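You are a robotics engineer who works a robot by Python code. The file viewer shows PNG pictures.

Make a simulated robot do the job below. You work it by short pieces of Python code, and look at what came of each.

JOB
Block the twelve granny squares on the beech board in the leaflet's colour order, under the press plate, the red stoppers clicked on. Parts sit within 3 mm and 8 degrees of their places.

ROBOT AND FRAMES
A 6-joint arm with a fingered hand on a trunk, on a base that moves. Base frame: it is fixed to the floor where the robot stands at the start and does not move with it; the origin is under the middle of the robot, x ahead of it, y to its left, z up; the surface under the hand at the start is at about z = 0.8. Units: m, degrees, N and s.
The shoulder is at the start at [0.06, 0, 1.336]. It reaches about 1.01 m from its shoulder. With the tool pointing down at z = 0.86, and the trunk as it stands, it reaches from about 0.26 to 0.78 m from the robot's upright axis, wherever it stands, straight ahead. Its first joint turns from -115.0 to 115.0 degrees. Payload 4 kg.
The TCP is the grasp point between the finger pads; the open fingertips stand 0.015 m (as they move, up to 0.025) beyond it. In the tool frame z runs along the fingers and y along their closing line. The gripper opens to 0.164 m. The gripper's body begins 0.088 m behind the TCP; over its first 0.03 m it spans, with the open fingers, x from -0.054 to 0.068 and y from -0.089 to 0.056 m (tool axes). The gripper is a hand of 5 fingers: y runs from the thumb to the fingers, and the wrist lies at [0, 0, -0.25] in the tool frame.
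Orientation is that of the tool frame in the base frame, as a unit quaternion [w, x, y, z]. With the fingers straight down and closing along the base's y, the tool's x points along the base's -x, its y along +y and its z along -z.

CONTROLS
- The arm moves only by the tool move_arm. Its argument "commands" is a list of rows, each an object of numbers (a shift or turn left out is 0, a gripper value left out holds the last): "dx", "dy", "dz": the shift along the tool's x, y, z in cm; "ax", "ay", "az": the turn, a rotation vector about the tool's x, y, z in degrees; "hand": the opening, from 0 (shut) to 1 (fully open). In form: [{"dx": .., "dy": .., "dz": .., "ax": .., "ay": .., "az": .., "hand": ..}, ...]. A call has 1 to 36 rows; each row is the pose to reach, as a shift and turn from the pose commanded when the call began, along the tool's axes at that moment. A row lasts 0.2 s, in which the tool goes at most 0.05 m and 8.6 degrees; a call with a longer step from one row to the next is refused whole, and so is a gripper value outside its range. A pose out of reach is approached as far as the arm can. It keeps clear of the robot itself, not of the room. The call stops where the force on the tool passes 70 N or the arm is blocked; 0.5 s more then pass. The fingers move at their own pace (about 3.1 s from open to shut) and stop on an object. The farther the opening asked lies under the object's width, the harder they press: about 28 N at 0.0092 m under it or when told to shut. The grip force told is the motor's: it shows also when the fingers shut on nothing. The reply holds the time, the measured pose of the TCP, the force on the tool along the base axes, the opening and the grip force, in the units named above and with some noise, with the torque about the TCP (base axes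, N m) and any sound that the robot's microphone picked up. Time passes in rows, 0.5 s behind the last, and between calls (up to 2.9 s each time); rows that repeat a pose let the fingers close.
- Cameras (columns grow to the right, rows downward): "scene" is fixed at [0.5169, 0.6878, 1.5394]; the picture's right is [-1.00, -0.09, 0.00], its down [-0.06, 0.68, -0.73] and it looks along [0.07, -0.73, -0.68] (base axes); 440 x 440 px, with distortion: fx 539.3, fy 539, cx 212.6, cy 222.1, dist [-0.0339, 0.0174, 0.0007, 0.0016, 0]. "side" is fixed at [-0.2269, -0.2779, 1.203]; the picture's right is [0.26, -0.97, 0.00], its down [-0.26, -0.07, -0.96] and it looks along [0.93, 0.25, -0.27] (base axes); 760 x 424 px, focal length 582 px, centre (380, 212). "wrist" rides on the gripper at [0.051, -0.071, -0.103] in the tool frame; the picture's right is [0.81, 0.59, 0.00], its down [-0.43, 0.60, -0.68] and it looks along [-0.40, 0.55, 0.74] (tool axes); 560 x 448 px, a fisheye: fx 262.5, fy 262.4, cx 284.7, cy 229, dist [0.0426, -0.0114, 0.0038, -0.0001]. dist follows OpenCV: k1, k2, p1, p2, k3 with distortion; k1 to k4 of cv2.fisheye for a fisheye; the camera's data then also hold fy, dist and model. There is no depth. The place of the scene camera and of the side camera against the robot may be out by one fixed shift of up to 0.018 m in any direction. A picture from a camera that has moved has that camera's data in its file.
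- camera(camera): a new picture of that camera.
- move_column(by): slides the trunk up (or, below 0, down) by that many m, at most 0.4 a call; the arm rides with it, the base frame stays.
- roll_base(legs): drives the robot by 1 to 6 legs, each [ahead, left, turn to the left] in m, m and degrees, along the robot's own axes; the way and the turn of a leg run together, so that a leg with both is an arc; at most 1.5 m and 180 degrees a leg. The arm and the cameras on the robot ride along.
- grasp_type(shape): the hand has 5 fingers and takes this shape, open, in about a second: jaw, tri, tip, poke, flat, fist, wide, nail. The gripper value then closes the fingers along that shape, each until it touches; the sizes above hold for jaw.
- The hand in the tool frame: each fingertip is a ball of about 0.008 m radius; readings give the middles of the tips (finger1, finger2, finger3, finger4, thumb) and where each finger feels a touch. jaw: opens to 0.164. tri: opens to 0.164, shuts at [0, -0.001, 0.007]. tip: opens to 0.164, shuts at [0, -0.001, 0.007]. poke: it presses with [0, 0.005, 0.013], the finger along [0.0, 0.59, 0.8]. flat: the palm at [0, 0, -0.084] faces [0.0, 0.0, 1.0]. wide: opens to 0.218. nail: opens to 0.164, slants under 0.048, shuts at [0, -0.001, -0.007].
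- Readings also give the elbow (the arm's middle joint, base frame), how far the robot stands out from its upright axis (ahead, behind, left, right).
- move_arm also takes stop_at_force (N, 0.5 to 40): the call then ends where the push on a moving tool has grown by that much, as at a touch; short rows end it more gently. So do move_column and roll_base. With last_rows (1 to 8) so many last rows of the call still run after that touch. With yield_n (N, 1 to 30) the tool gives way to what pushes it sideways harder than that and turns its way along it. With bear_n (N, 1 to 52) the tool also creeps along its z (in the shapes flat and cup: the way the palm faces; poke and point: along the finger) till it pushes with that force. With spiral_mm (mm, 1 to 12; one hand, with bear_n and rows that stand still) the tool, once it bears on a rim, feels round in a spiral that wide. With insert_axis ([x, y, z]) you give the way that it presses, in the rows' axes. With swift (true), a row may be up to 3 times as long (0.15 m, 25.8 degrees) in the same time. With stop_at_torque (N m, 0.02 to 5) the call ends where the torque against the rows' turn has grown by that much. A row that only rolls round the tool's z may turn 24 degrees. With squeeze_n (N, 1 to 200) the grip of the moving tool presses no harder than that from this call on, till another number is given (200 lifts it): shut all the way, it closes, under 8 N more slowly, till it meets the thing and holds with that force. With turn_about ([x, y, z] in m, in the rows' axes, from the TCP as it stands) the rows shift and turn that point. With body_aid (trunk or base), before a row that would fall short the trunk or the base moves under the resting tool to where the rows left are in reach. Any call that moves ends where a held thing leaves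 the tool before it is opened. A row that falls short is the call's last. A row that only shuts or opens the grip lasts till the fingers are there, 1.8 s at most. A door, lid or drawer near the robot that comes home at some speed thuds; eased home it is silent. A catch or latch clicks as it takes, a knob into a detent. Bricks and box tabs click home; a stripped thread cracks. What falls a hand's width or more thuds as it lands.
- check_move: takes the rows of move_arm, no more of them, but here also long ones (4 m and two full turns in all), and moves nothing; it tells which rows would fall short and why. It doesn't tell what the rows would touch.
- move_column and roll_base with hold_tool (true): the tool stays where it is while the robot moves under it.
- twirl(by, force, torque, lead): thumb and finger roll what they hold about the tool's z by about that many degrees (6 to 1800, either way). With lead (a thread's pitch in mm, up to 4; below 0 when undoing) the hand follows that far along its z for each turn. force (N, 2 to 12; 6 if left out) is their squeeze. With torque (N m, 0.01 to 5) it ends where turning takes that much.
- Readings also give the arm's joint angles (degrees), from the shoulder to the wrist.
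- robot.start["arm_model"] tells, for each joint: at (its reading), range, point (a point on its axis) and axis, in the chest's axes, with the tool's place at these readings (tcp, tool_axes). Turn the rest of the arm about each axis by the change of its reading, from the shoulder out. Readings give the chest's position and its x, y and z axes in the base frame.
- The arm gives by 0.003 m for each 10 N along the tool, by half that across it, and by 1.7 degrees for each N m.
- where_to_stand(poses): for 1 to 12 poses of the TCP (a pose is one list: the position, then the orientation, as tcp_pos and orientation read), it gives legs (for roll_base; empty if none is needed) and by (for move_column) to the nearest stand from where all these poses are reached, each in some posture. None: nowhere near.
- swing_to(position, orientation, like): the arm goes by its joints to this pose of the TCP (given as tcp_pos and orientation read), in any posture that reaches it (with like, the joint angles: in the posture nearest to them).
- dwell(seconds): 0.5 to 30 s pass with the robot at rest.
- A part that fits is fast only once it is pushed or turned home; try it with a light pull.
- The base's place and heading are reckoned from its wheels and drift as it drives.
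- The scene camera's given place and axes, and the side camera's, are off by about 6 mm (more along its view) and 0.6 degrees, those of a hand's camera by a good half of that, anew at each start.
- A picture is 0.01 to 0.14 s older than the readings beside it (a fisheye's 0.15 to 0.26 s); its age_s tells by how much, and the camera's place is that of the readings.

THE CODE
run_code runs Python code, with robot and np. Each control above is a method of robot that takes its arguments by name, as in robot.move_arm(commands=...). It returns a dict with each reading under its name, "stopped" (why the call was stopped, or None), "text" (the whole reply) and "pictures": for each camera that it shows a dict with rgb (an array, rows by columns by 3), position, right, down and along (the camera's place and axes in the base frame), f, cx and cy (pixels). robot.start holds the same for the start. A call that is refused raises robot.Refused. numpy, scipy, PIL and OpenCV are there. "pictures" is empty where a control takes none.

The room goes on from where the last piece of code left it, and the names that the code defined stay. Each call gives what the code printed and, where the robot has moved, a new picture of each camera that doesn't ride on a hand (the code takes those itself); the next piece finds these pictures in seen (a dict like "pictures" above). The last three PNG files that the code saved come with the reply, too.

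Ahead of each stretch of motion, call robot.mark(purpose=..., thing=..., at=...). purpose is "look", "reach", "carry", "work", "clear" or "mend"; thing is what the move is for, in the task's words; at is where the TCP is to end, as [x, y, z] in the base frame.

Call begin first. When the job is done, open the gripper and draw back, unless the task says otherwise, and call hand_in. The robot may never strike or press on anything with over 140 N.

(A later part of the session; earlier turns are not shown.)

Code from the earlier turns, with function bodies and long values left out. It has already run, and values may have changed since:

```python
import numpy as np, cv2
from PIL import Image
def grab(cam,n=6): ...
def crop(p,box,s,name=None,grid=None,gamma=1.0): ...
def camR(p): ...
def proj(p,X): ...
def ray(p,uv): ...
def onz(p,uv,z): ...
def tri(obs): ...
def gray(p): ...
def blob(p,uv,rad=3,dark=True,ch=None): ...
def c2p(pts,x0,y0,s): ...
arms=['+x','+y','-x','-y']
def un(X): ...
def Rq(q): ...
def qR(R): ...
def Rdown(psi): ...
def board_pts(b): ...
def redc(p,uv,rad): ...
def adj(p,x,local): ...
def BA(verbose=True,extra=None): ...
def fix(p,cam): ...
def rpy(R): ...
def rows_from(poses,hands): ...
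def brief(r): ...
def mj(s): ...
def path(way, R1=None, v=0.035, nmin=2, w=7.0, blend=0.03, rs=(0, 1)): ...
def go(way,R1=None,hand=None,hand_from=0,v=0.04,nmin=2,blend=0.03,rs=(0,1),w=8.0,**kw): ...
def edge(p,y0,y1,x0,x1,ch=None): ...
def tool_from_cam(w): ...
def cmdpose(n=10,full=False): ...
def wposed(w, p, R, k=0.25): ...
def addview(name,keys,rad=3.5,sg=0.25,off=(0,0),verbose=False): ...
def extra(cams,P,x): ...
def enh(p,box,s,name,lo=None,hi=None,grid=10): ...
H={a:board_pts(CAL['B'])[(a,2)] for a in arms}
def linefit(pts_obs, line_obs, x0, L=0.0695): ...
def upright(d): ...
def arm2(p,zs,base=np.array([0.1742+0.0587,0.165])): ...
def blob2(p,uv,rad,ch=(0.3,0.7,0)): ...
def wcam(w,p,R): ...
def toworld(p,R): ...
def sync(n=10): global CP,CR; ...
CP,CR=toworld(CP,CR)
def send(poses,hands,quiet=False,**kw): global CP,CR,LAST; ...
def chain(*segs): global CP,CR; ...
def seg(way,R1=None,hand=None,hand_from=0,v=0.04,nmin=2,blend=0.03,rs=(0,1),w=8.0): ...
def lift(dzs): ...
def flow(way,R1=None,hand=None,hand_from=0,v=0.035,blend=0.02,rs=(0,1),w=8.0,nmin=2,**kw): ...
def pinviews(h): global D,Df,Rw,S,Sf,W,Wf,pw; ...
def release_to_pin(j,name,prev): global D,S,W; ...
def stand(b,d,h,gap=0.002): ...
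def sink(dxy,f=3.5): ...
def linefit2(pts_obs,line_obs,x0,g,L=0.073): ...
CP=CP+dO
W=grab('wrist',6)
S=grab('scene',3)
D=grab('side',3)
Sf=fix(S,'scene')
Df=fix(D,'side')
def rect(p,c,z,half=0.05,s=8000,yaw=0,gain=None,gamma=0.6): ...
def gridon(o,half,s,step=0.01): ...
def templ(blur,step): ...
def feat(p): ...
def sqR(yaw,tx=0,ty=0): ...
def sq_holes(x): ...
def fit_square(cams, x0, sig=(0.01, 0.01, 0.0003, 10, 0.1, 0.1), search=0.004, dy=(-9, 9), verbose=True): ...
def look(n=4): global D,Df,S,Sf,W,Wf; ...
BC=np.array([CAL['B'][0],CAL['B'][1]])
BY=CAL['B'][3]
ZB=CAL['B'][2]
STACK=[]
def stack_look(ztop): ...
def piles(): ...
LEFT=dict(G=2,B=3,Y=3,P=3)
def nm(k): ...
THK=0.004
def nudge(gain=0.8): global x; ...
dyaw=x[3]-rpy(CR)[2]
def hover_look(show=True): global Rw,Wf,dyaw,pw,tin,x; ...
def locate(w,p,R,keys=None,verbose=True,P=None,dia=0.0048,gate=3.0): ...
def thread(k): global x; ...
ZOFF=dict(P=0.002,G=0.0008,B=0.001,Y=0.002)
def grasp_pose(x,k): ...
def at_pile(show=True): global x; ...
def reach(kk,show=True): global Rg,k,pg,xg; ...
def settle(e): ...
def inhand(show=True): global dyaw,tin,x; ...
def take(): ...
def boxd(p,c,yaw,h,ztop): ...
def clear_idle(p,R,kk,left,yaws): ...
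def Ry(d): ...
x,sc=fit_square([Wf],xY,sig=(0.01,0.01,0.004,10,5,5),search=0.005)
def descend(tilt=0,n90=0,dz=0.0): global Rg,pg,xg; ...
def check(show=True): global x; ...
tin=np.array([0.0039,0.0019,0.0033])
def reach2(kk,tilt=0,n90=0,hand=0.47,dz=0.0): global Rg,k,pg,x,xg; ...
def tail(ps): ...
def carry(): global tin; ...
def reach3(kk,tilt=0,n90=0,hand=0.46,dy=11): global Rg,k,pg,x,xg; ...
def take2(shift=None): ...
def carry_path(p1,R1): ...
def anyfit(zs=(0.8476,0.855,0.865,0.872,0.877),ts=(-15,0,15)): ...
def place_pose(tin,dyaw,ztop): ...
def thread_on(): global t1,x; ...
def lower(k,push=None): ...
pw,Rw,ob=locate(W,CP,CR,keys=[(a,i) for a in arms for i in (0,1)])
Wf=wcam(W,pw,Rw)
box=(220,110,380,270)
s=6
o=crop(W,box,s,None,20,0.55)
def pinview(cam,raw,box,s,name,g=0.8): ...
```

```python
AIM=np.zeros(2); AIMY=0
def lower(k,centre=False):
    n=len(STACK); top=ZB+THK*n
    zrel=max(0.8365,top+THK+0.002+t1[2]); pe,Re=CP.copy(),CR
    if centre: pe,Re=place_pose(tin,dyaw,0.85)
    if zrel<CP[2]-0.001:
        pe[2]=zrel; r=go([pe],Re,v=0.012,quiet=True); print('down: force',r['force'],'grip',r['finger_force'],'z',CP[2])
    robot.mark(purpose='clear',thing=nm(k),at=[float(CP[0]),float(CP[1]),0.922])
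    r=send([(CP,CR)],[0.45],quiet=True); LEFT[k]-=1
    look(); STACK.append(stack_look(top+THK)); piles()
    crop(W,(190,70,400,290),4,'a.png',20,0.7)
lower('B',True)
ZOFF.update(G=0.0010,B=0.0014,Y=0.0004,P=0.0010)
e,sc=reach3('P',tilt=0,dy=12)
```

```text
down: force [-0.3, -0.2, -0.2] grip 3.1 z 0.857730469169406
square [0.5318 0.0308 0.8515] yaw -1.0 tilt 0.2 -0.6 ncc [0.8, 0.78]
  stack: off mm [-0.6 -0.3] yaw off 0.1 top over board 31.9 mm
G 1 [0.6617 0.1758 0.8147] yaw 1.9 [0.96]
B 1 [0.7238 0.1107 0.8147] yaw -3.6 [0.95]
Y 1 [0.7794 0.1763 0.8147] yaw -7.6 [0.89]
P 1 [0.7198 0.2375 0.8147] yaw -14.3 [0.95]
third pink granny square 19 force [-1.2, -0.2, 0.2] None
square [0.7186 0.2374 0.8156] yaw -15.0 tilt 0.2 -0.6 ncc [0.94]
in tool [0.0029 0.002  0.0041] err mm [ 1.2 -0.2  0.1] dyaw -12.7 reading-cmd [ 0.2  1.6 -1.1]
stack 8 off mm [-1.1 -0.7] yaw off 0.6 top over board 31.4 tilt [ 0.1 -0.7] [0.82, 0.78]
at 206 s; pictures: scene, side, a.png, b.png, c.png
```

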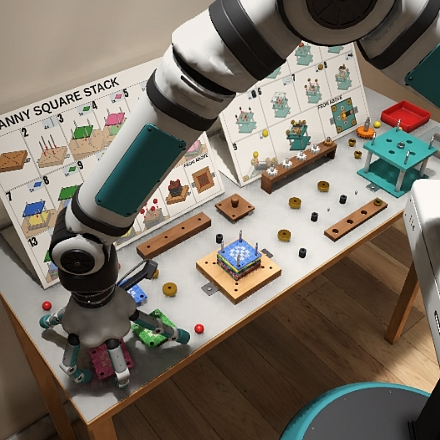

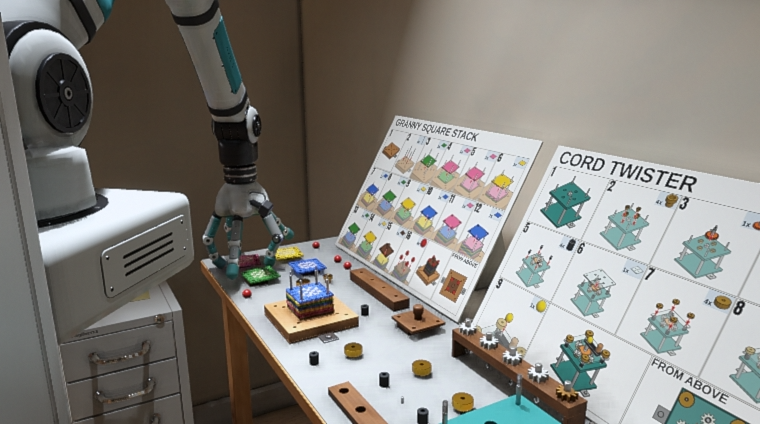

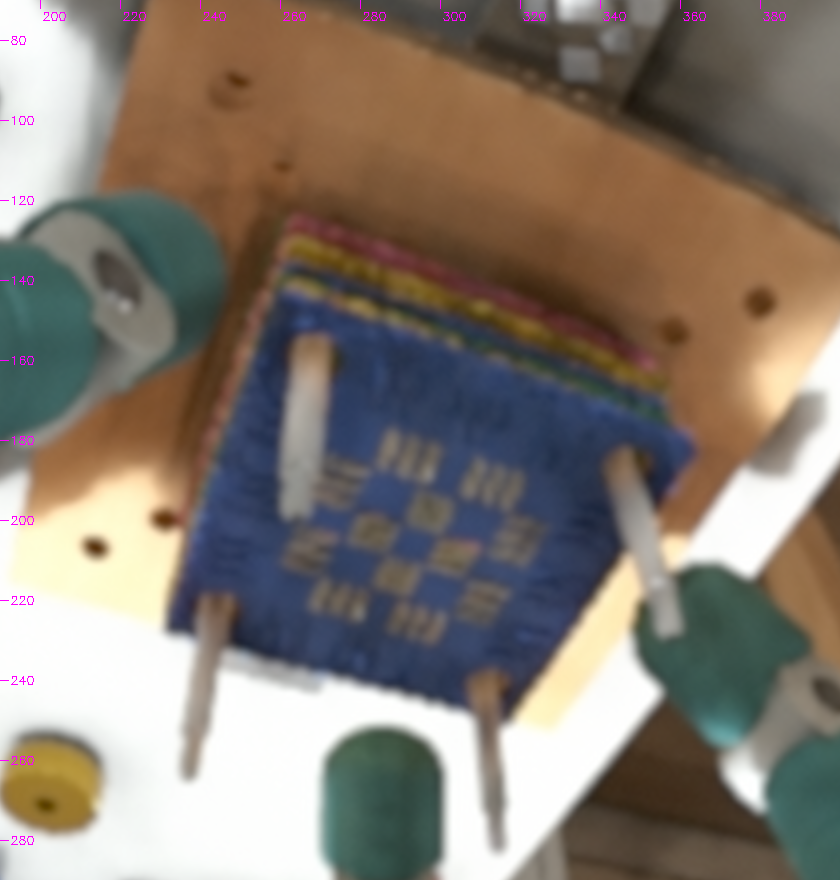

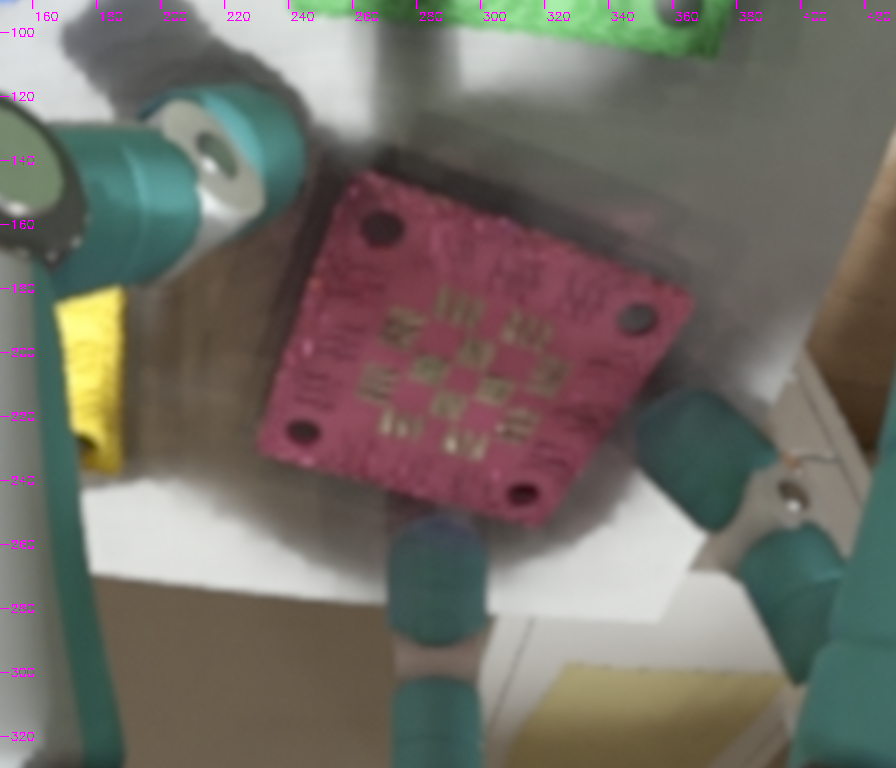

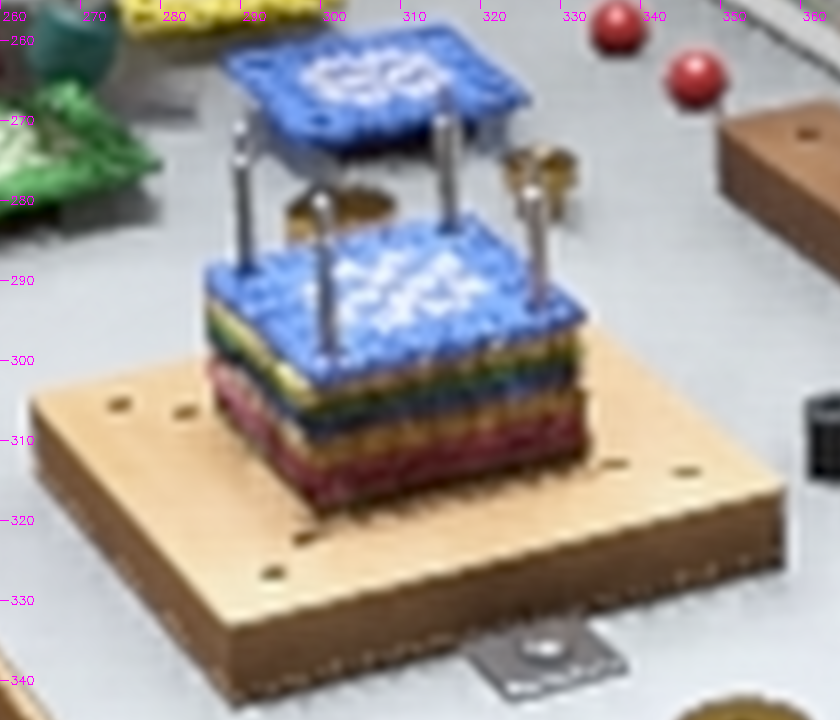

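```python
print(take2(shift=CR@np.array([0.0008,0,-0.0006])))
```

```text
lifted 3.6 0.0605 [None, [0.0194, 0.0259, 0.0059], [-0.0163, 0.0262, 0.0062], None, [0.0039, -0.032, 0.0062]] None [-0.1011, -0.0328, -0.0026]
square [0.7189 0.2367 0.8465] yaw -15.6 tilt 0.2 -0.3 ncc [0.95]
in tool [0.0018 0.0014 0.0038] dyaw -13.2
0.95
at 209 s; pictures: scene, side, a.png, b.png
```

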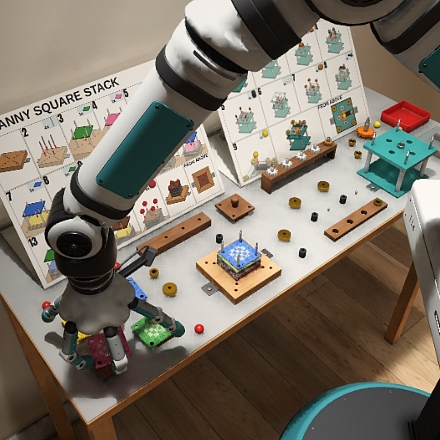

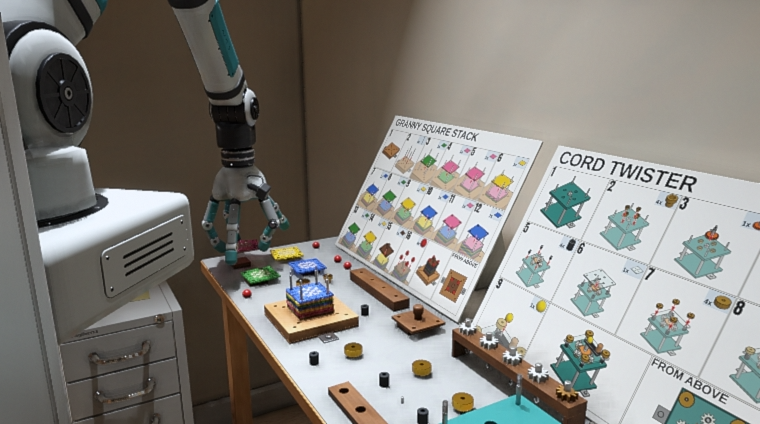

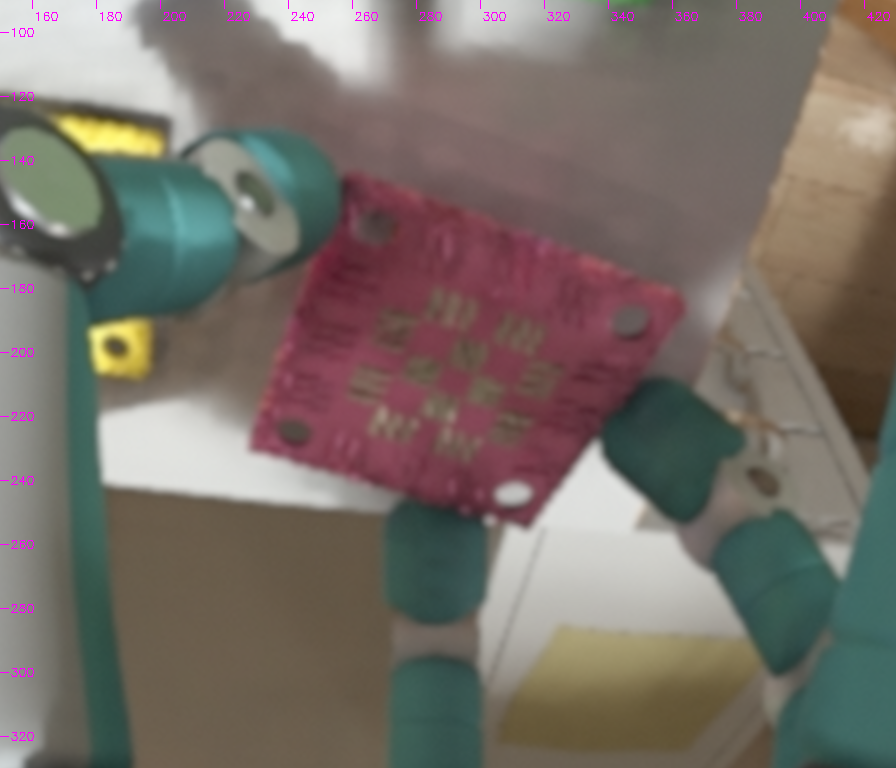

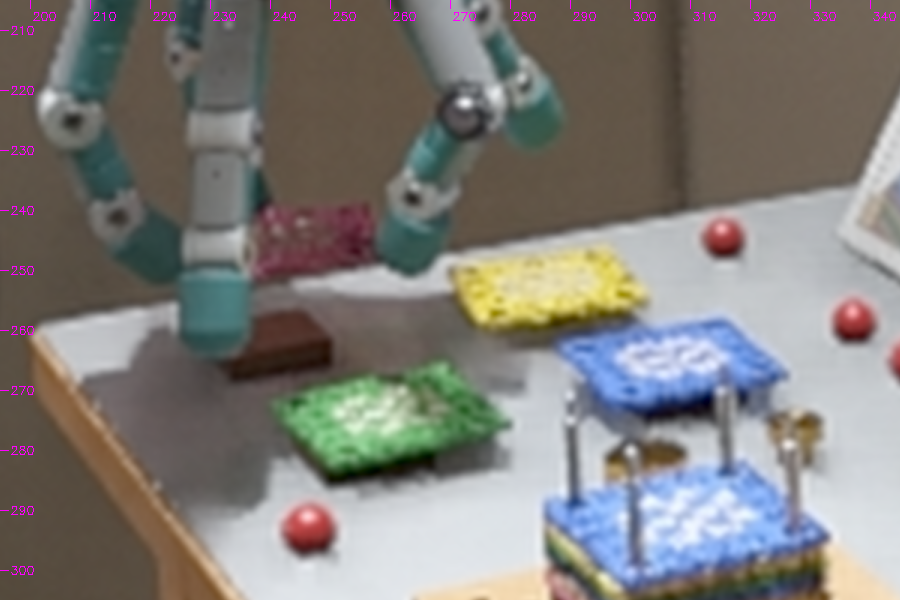

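```python
print(carry())
```

```text
16 [-0.2, 0.1, -0.1] 2.6 None
locate n 4 dp mm [0.3 0.5 0.1] rot [-0.01 -0.01  0.76] rms px 0.44
square [0.5328 0.0318 0.8899] yaw -0.2 tilt 1.1 -0.8 ncc [0.97]
square [0.5323 0.0311 0.891 ] yaw -0.6 tilt -0.5 -1.2 ncc [0.96, 0.43]
in tool [0.0017 0.0016 0.004 ] dyaw -13.2 off centre mm [0.409  0.7206] yaw off 0.84
0.97
at 213 s; pictures: scene, side, a.png
```

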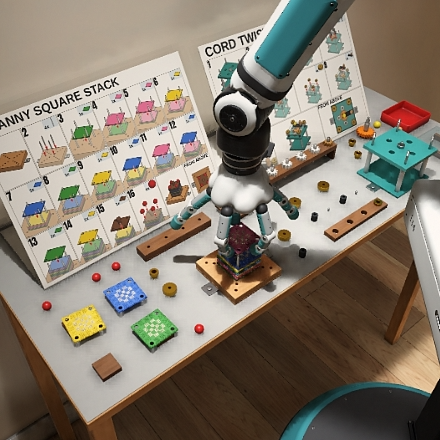

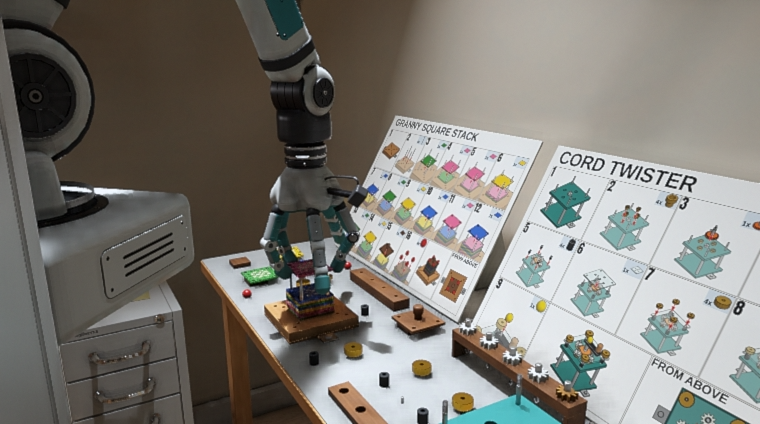

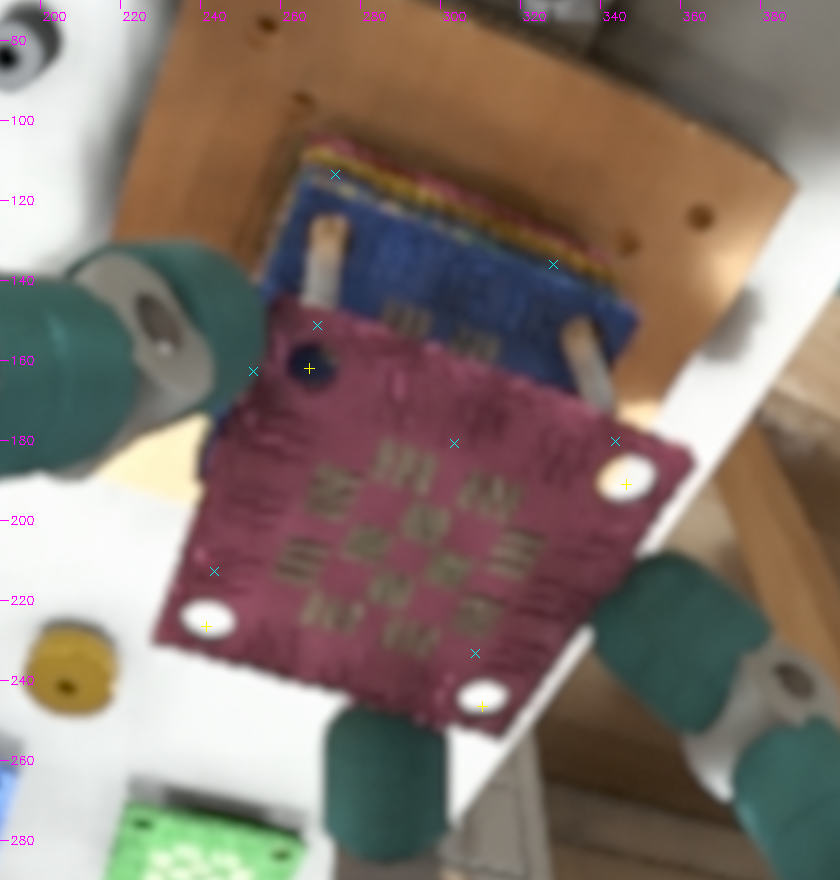

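```python
AIMY=-0.5
thread_on(); lower('P')
ZOFF.update(G=0.0012,B=0.0015,Y=0.0004)
e,sc=reach3('B',tilt=0,dy=12)
```

```text
threaded: force [-0.5, -0.3, -0.3] grip 3.1
square [0.5322 0.0309 0.871 ] yaw -1.2 tilt 0.9 -0.3 ncc [0.95]
down: force [0.1, 0.2, -0.7] grip 3.3 z 0.8613672411280116
square [0.5315 0.0306 0.8552] yaw -2.1 tilt -1.8 -1.4 ncc [0.67, 0.38]
  stack: off mm [-0.9 -0.5] yaw off -1.0 top over board 35.7 mm
G 1 [0.6617 0.1758 0.8147] yaw 1.9 [0.96]
B 1 [0.7238 0.1107 0.8147] yaw -3.7 [0.95]
Y 1 [0.7795 0.1763 0.8147] yaw -7.6 [0.89]
third blue granny square 16 force [-0.3, 0.2, 0.0] None
square [0.7231 0.1102 0.8148] yaw -3.5 tilt 0.6 -0.7 ncc [0.96]
in tool [0.0024 0.0018 0.0054] err mm [ 0.7 -0.4  1.4] dyaw -11.9 reading-cmd [-1.2  1.7  0.1]
stack 9 off mm [-0.9 -0.9] yaw off 0.7 top over board 35.3 tilt [ 0.8 -0.1] [0.84, 0.53]
at 220 s; pictures: scene, side, a.png, b.png, c.png
```

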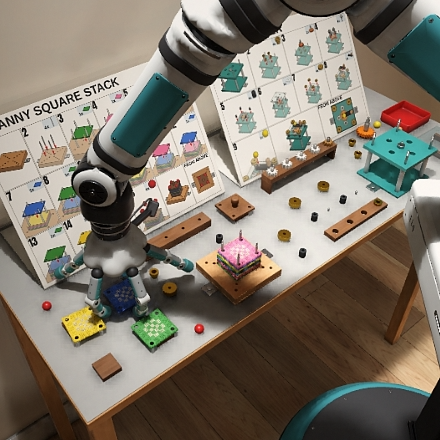

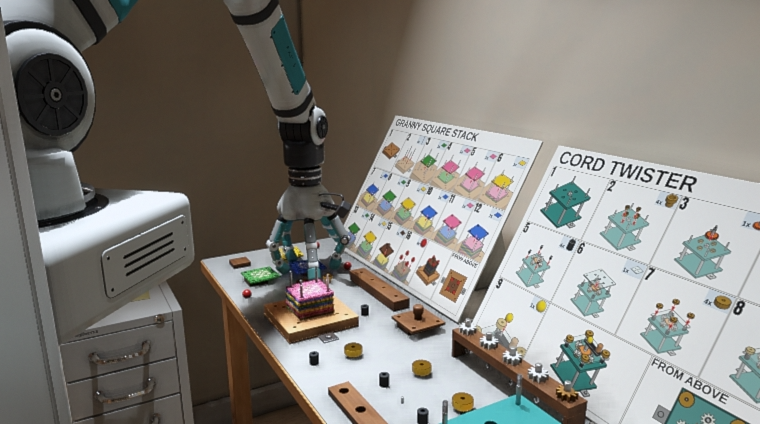

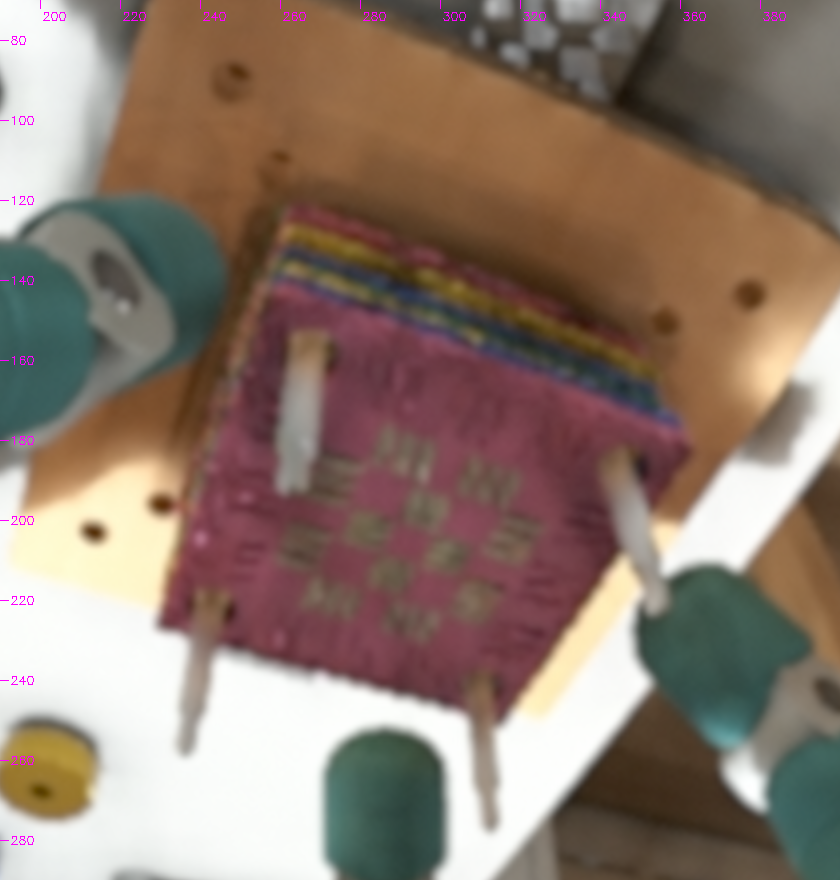

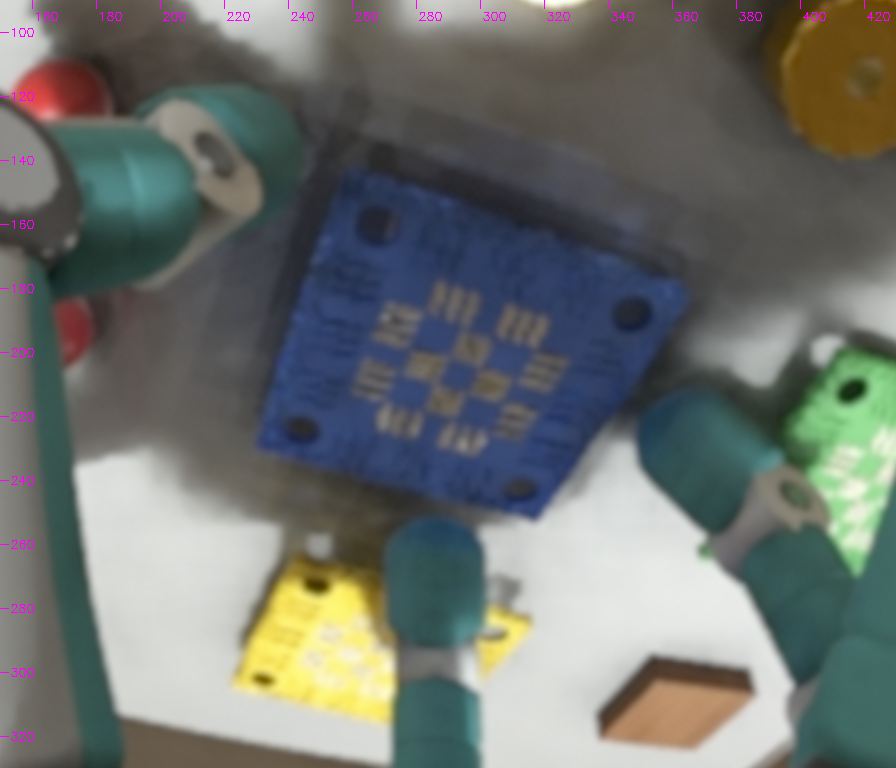

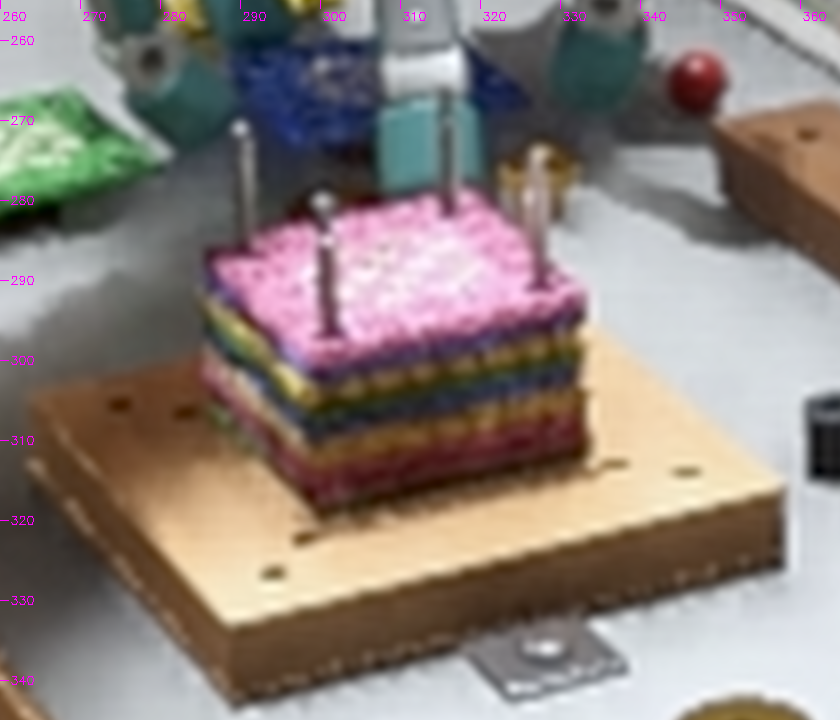

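```python
print(take2(shift=CR@np.array([0.0005,-0.0003,0.0006])))
```

```text
lifted 3.0 0.0596 [None, [0.0178, 0.023, 0.0076], [-0.016, 0.0257, 0.0073], None, [0.0023, -0.033, 0.0053]] None [-0.1035, -0.0337, -0.0028]
square [0.7238 0.1092 0.8454] yaw -4.5 tilt 0.2 -0.6 ncc [0.95]
in tool [0.0014 0.001  0.0042] dyaw -12.9
0.95
at 223 s; pictures: scene, side, a.png, b.png
```

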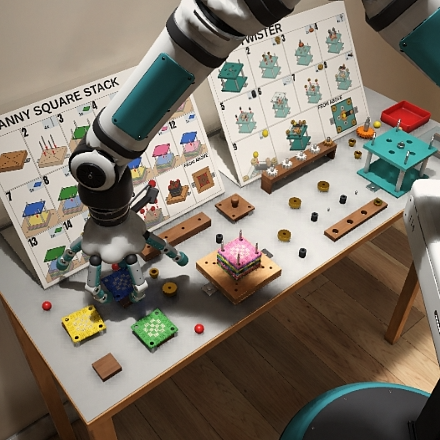

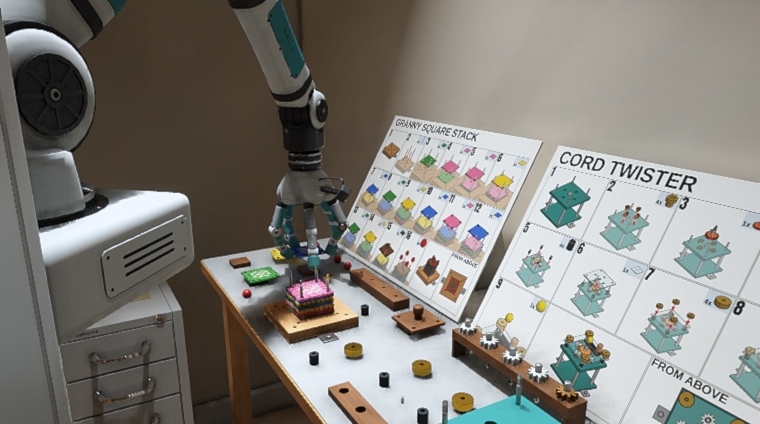

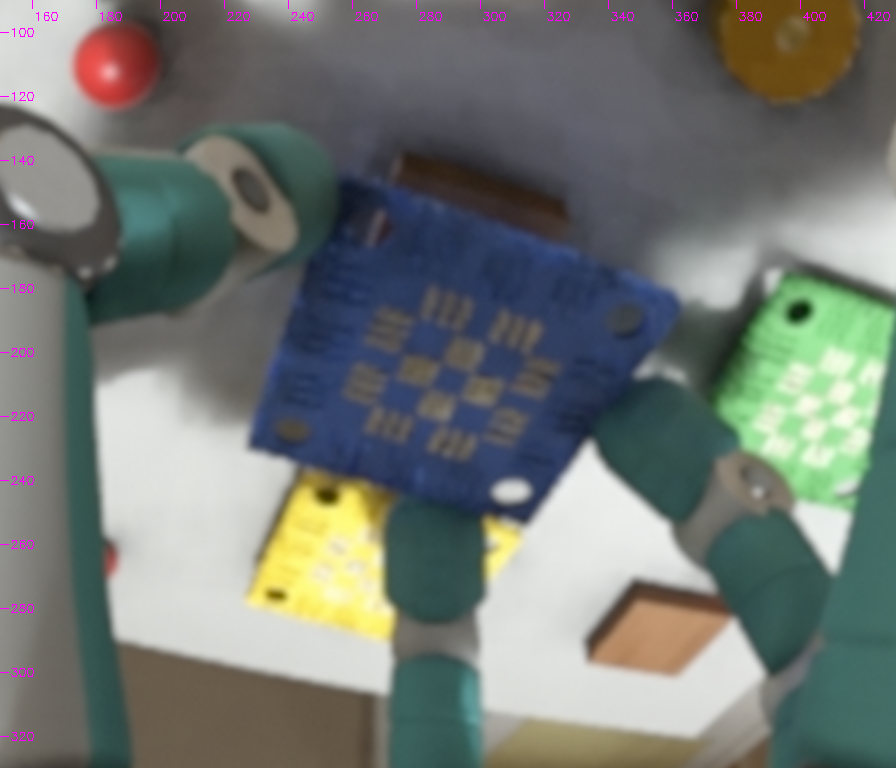

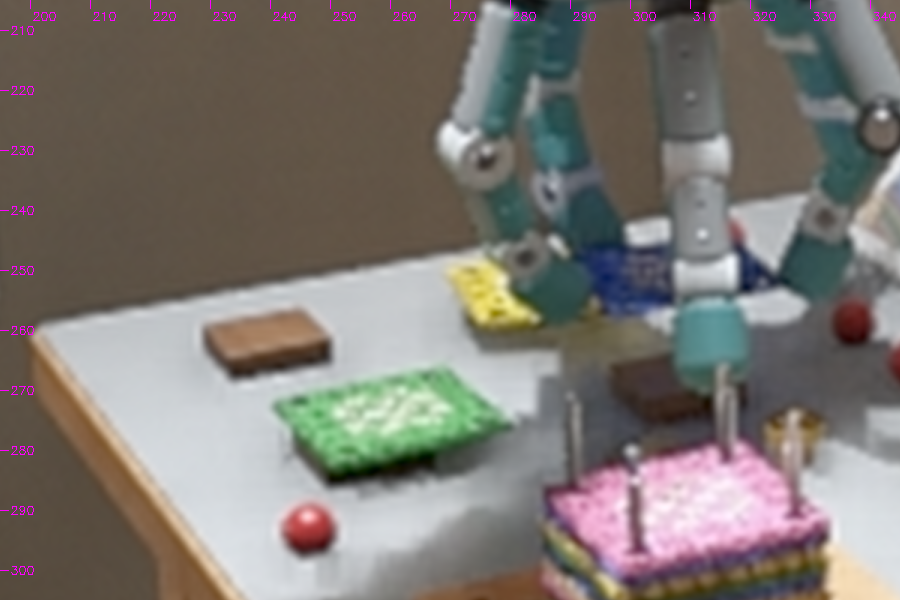

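```python
AIM=np.array([0.0002,0.0001]); print(carry())
```

```text
14 [-0.5, -0.4, 0.2] 3.2 None
locate: too few
square [0.5324 0.031  0.8902] yaw -1.6 tilt 0.3 -0.3 ncc [0.95]
square [0.5323 0.0308 0.8904] yaw -1.7 tilt 0.1 -0.3 ncc [0.95, 0.88]
in tool [0.0017 0.0007 0.0037] dyaw -13.0 off centre mm [-0.0363 -0.2855] yaw off -0.61
0.95
at 226 s; pictures: scene, side, a.png
```

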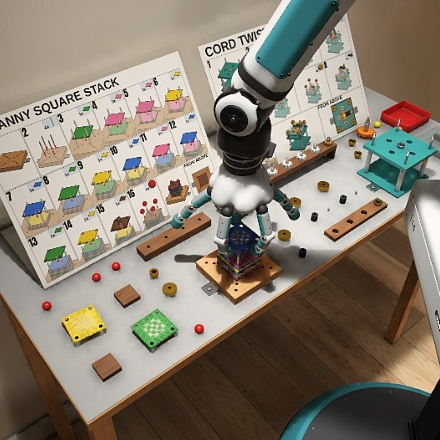

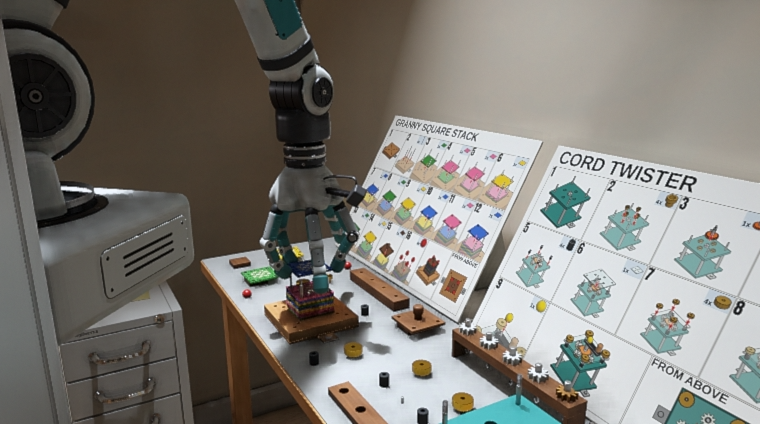

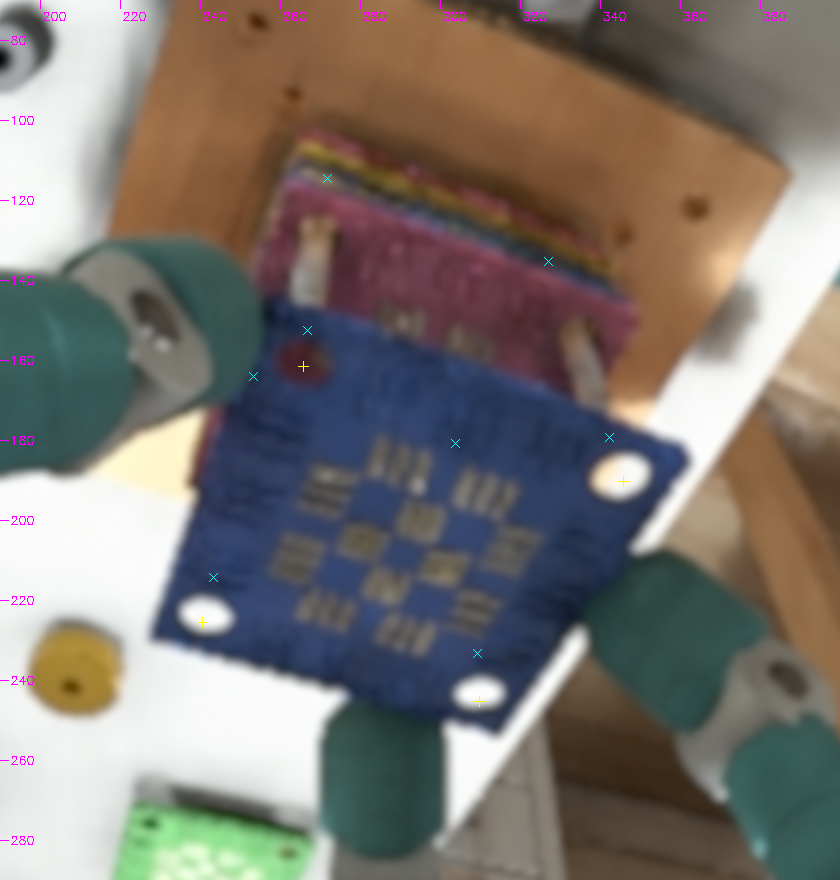

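```python
thread_on(); lower('B')
ZOFF.update(G=0.0010)
e,sc=reach3('G',tilt=-0.4,dy=11)
```

```text
threaded: force [0.5, 1.3, 0.2] grip 3.2
square [0.5325 0.0312 0.8712] yaw -1.6 tilt 0.1 -0.6 ncc [0.95]
down: force [-0.9, 0.2, -0.3] grip 2.8 z 0.8655247231505214
square [0.5324 0.0313 0.8588] yaw -1.7 tilt 0.6 -0.6 ncc [0.93, 0.79]
  stack: off mm [0.1 0.2] yaw off -0.6 top over board 39.2 mm
G 1 [0.6617 0.1758 0.8147] yaw 1.9 [0.96]
Y 1 [0.7795 0.1763 0.8147] yaw -7.6 [0.89]
third green granny square 15 force [-0.2, -0.1, -0.4] None
square [0.6619 0.1762 0.8146] yaw 1.9 tilt 1.1 0.3 ncc [0.94]
in tool [0.0014 0.0025 0.0051] err mm [-0.3  0.3  1.1] dyaw -11.0 reading-cmd [-1.2  0.1 -0.3]
stack 10 off mm [-0.4  0.1] yaw off 0.3 top over board 39.1 tilt [ 0.2 -0.2] [0.85, 0.78]
at 233 s; pictures: scene, side, a.png, b.png, c.png
```

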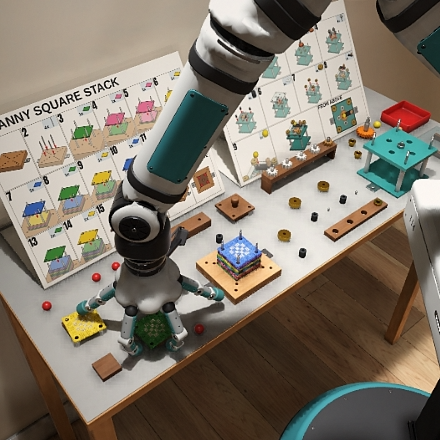

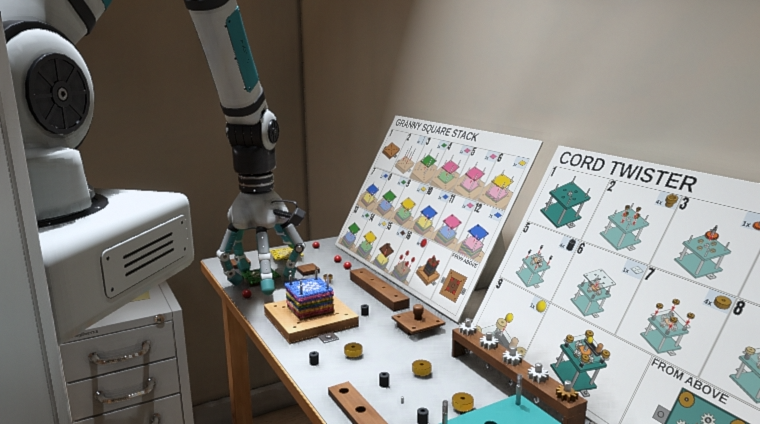

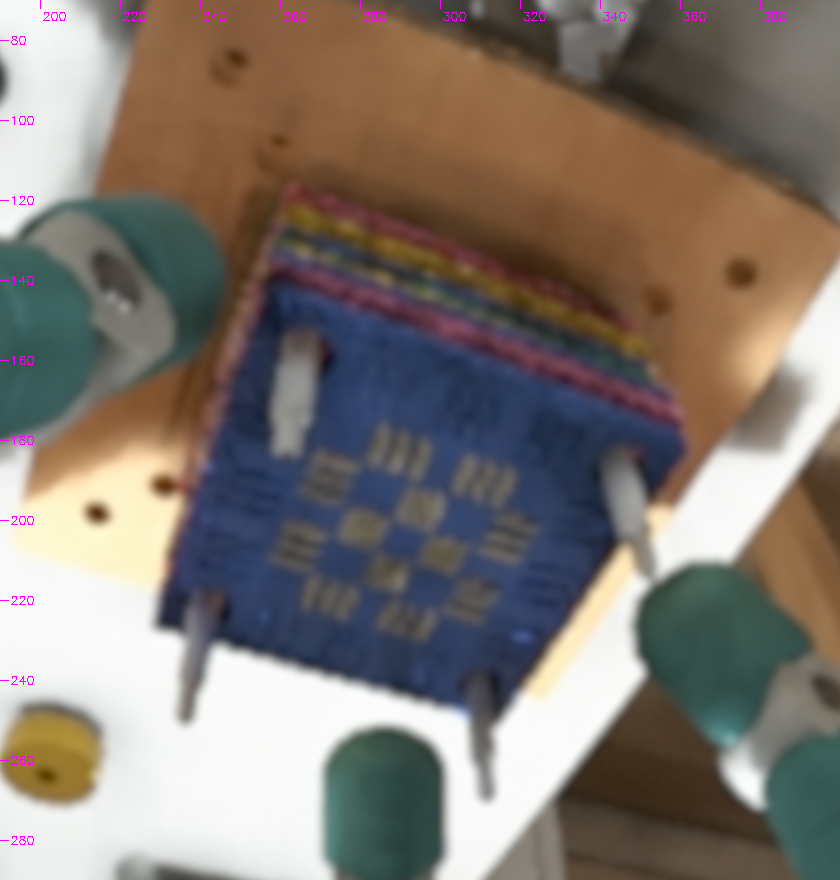

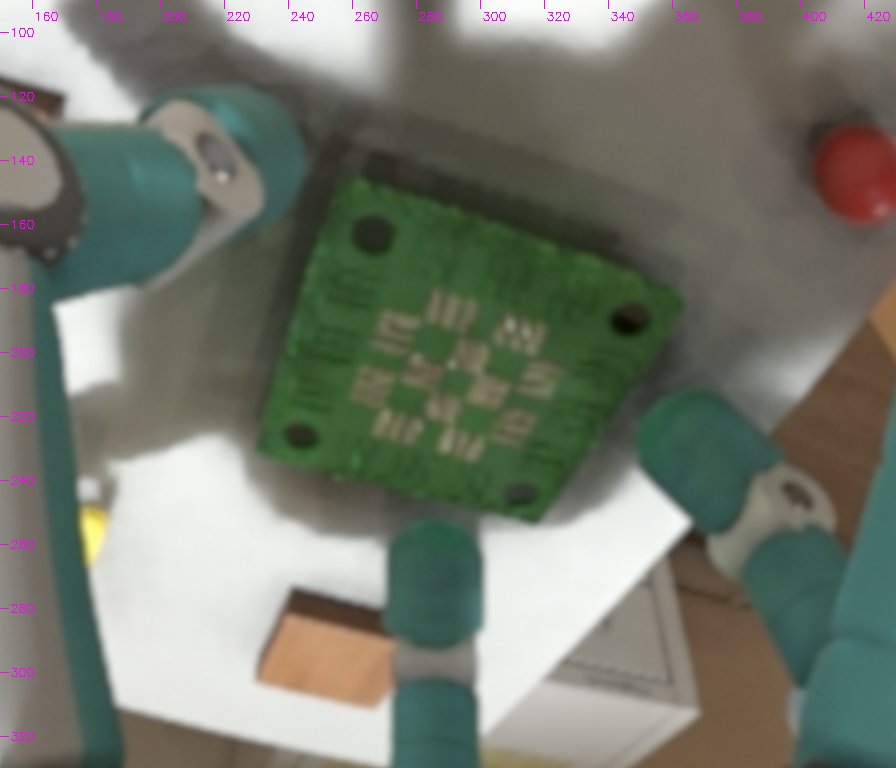

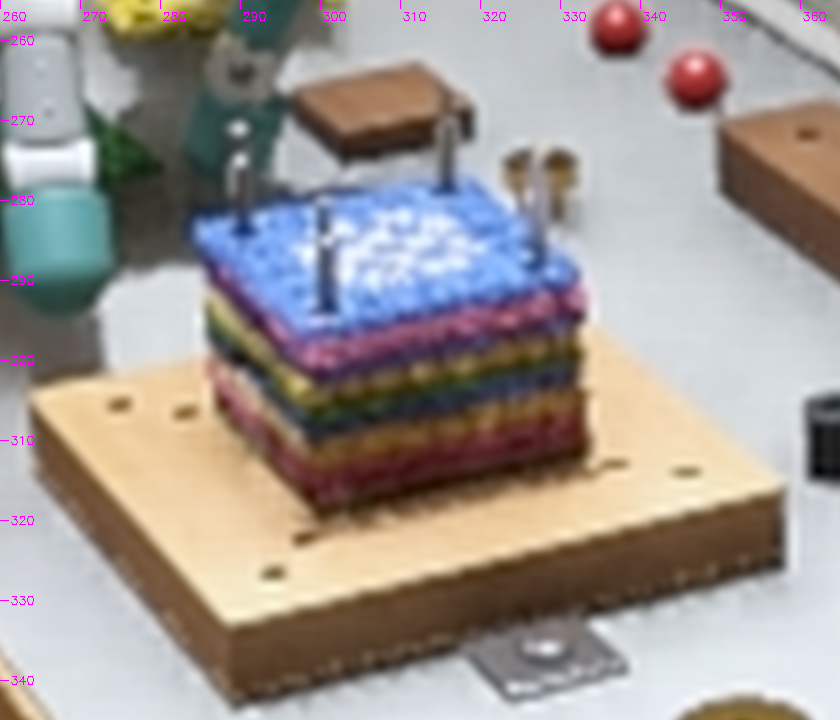

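```python
print(take2())
```

```text
lifted 3.1 0.0609 [None, [0.0188, 0.0243, 0.0059], [-0.0163, 0.0257, 0.006], None, [0.0037, -0.0324, 0.0059]] None [-0.1024, -0.0337, -0.0024]
square [0.6622 0.1767 0.8451] yaw 1.0 tilt 0.4 0.2 ncc [0.94]
in tool [0.001  0.003  0.0046] dyaw -11.9
0.94
at 236 s; pictures: scene, side, a.png, b.png
```

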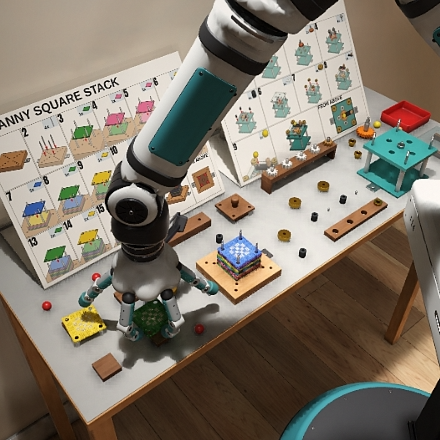

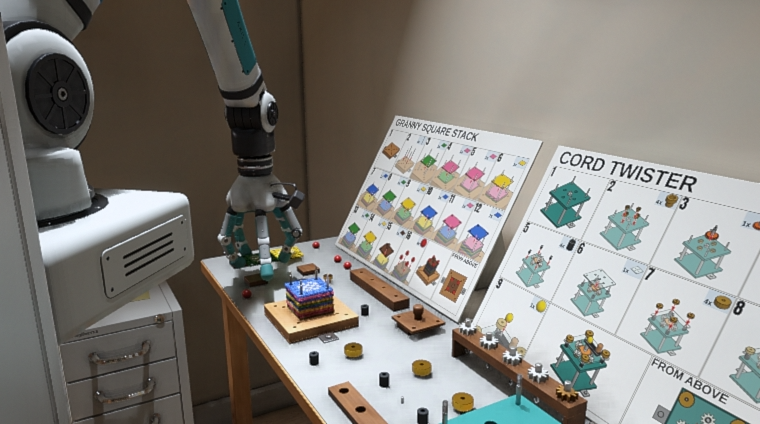

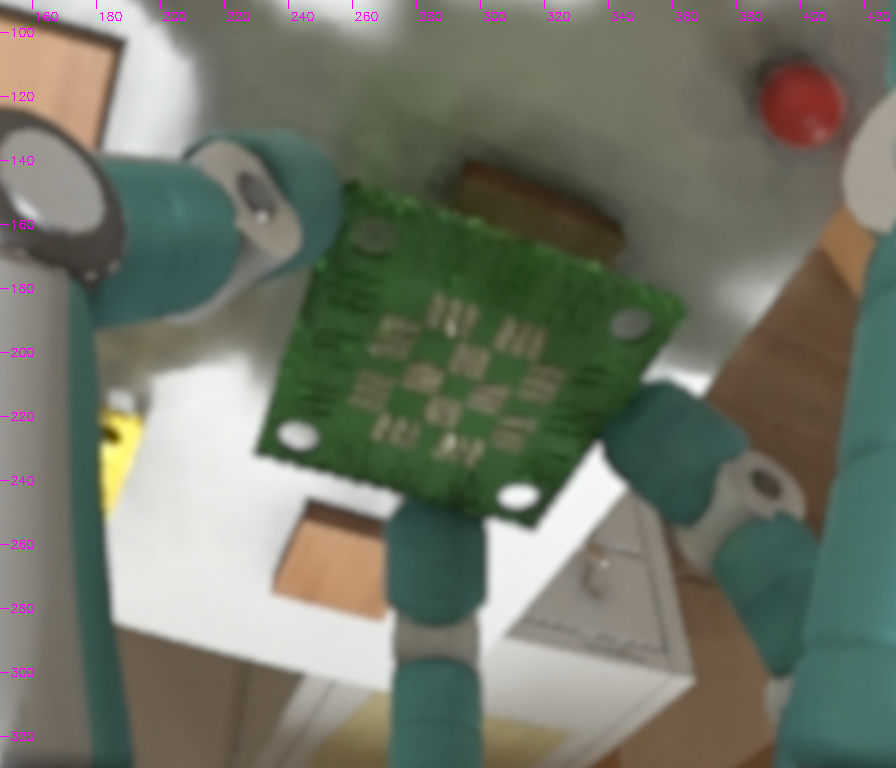

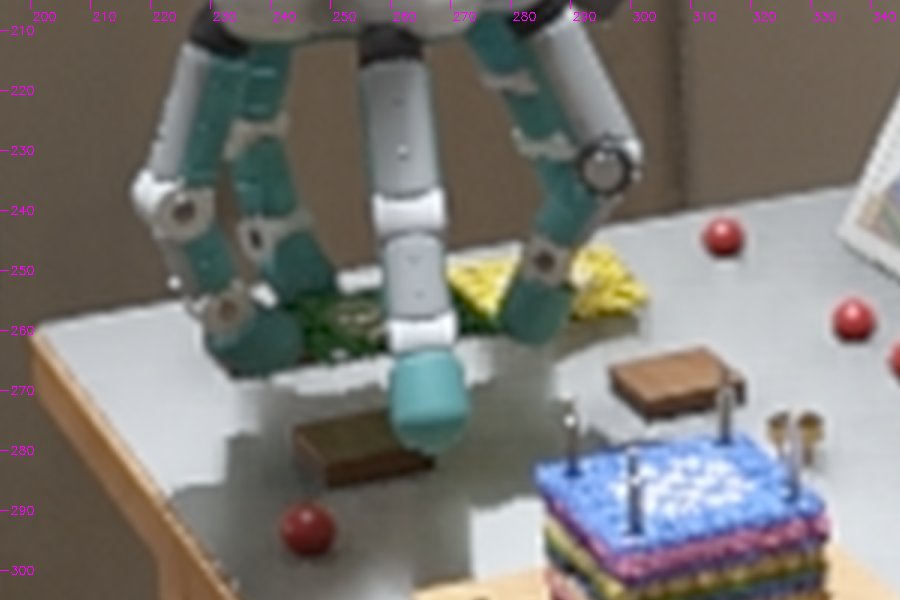

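```python
print(carry())
```

```text
13 [0.6, 0.5, 0.3] 2.7 None
locate: too few
square [0.5324 0.0309 0.8904] yaw -1.8 tilt 0.7 0.3 ncc [0.95]
square [0.532  0.0297 0.892 ] yaw -1.8 tilt -0.6 0.6 ncc [0.95, 0.83]
in tool [0.0019 0.0016 0.0026] dyaw -12.2 off centre mm [-0.3903 -1.4407] yaw off -0.73
0.95
at 239 s; pictures: scene, side, a.png
```

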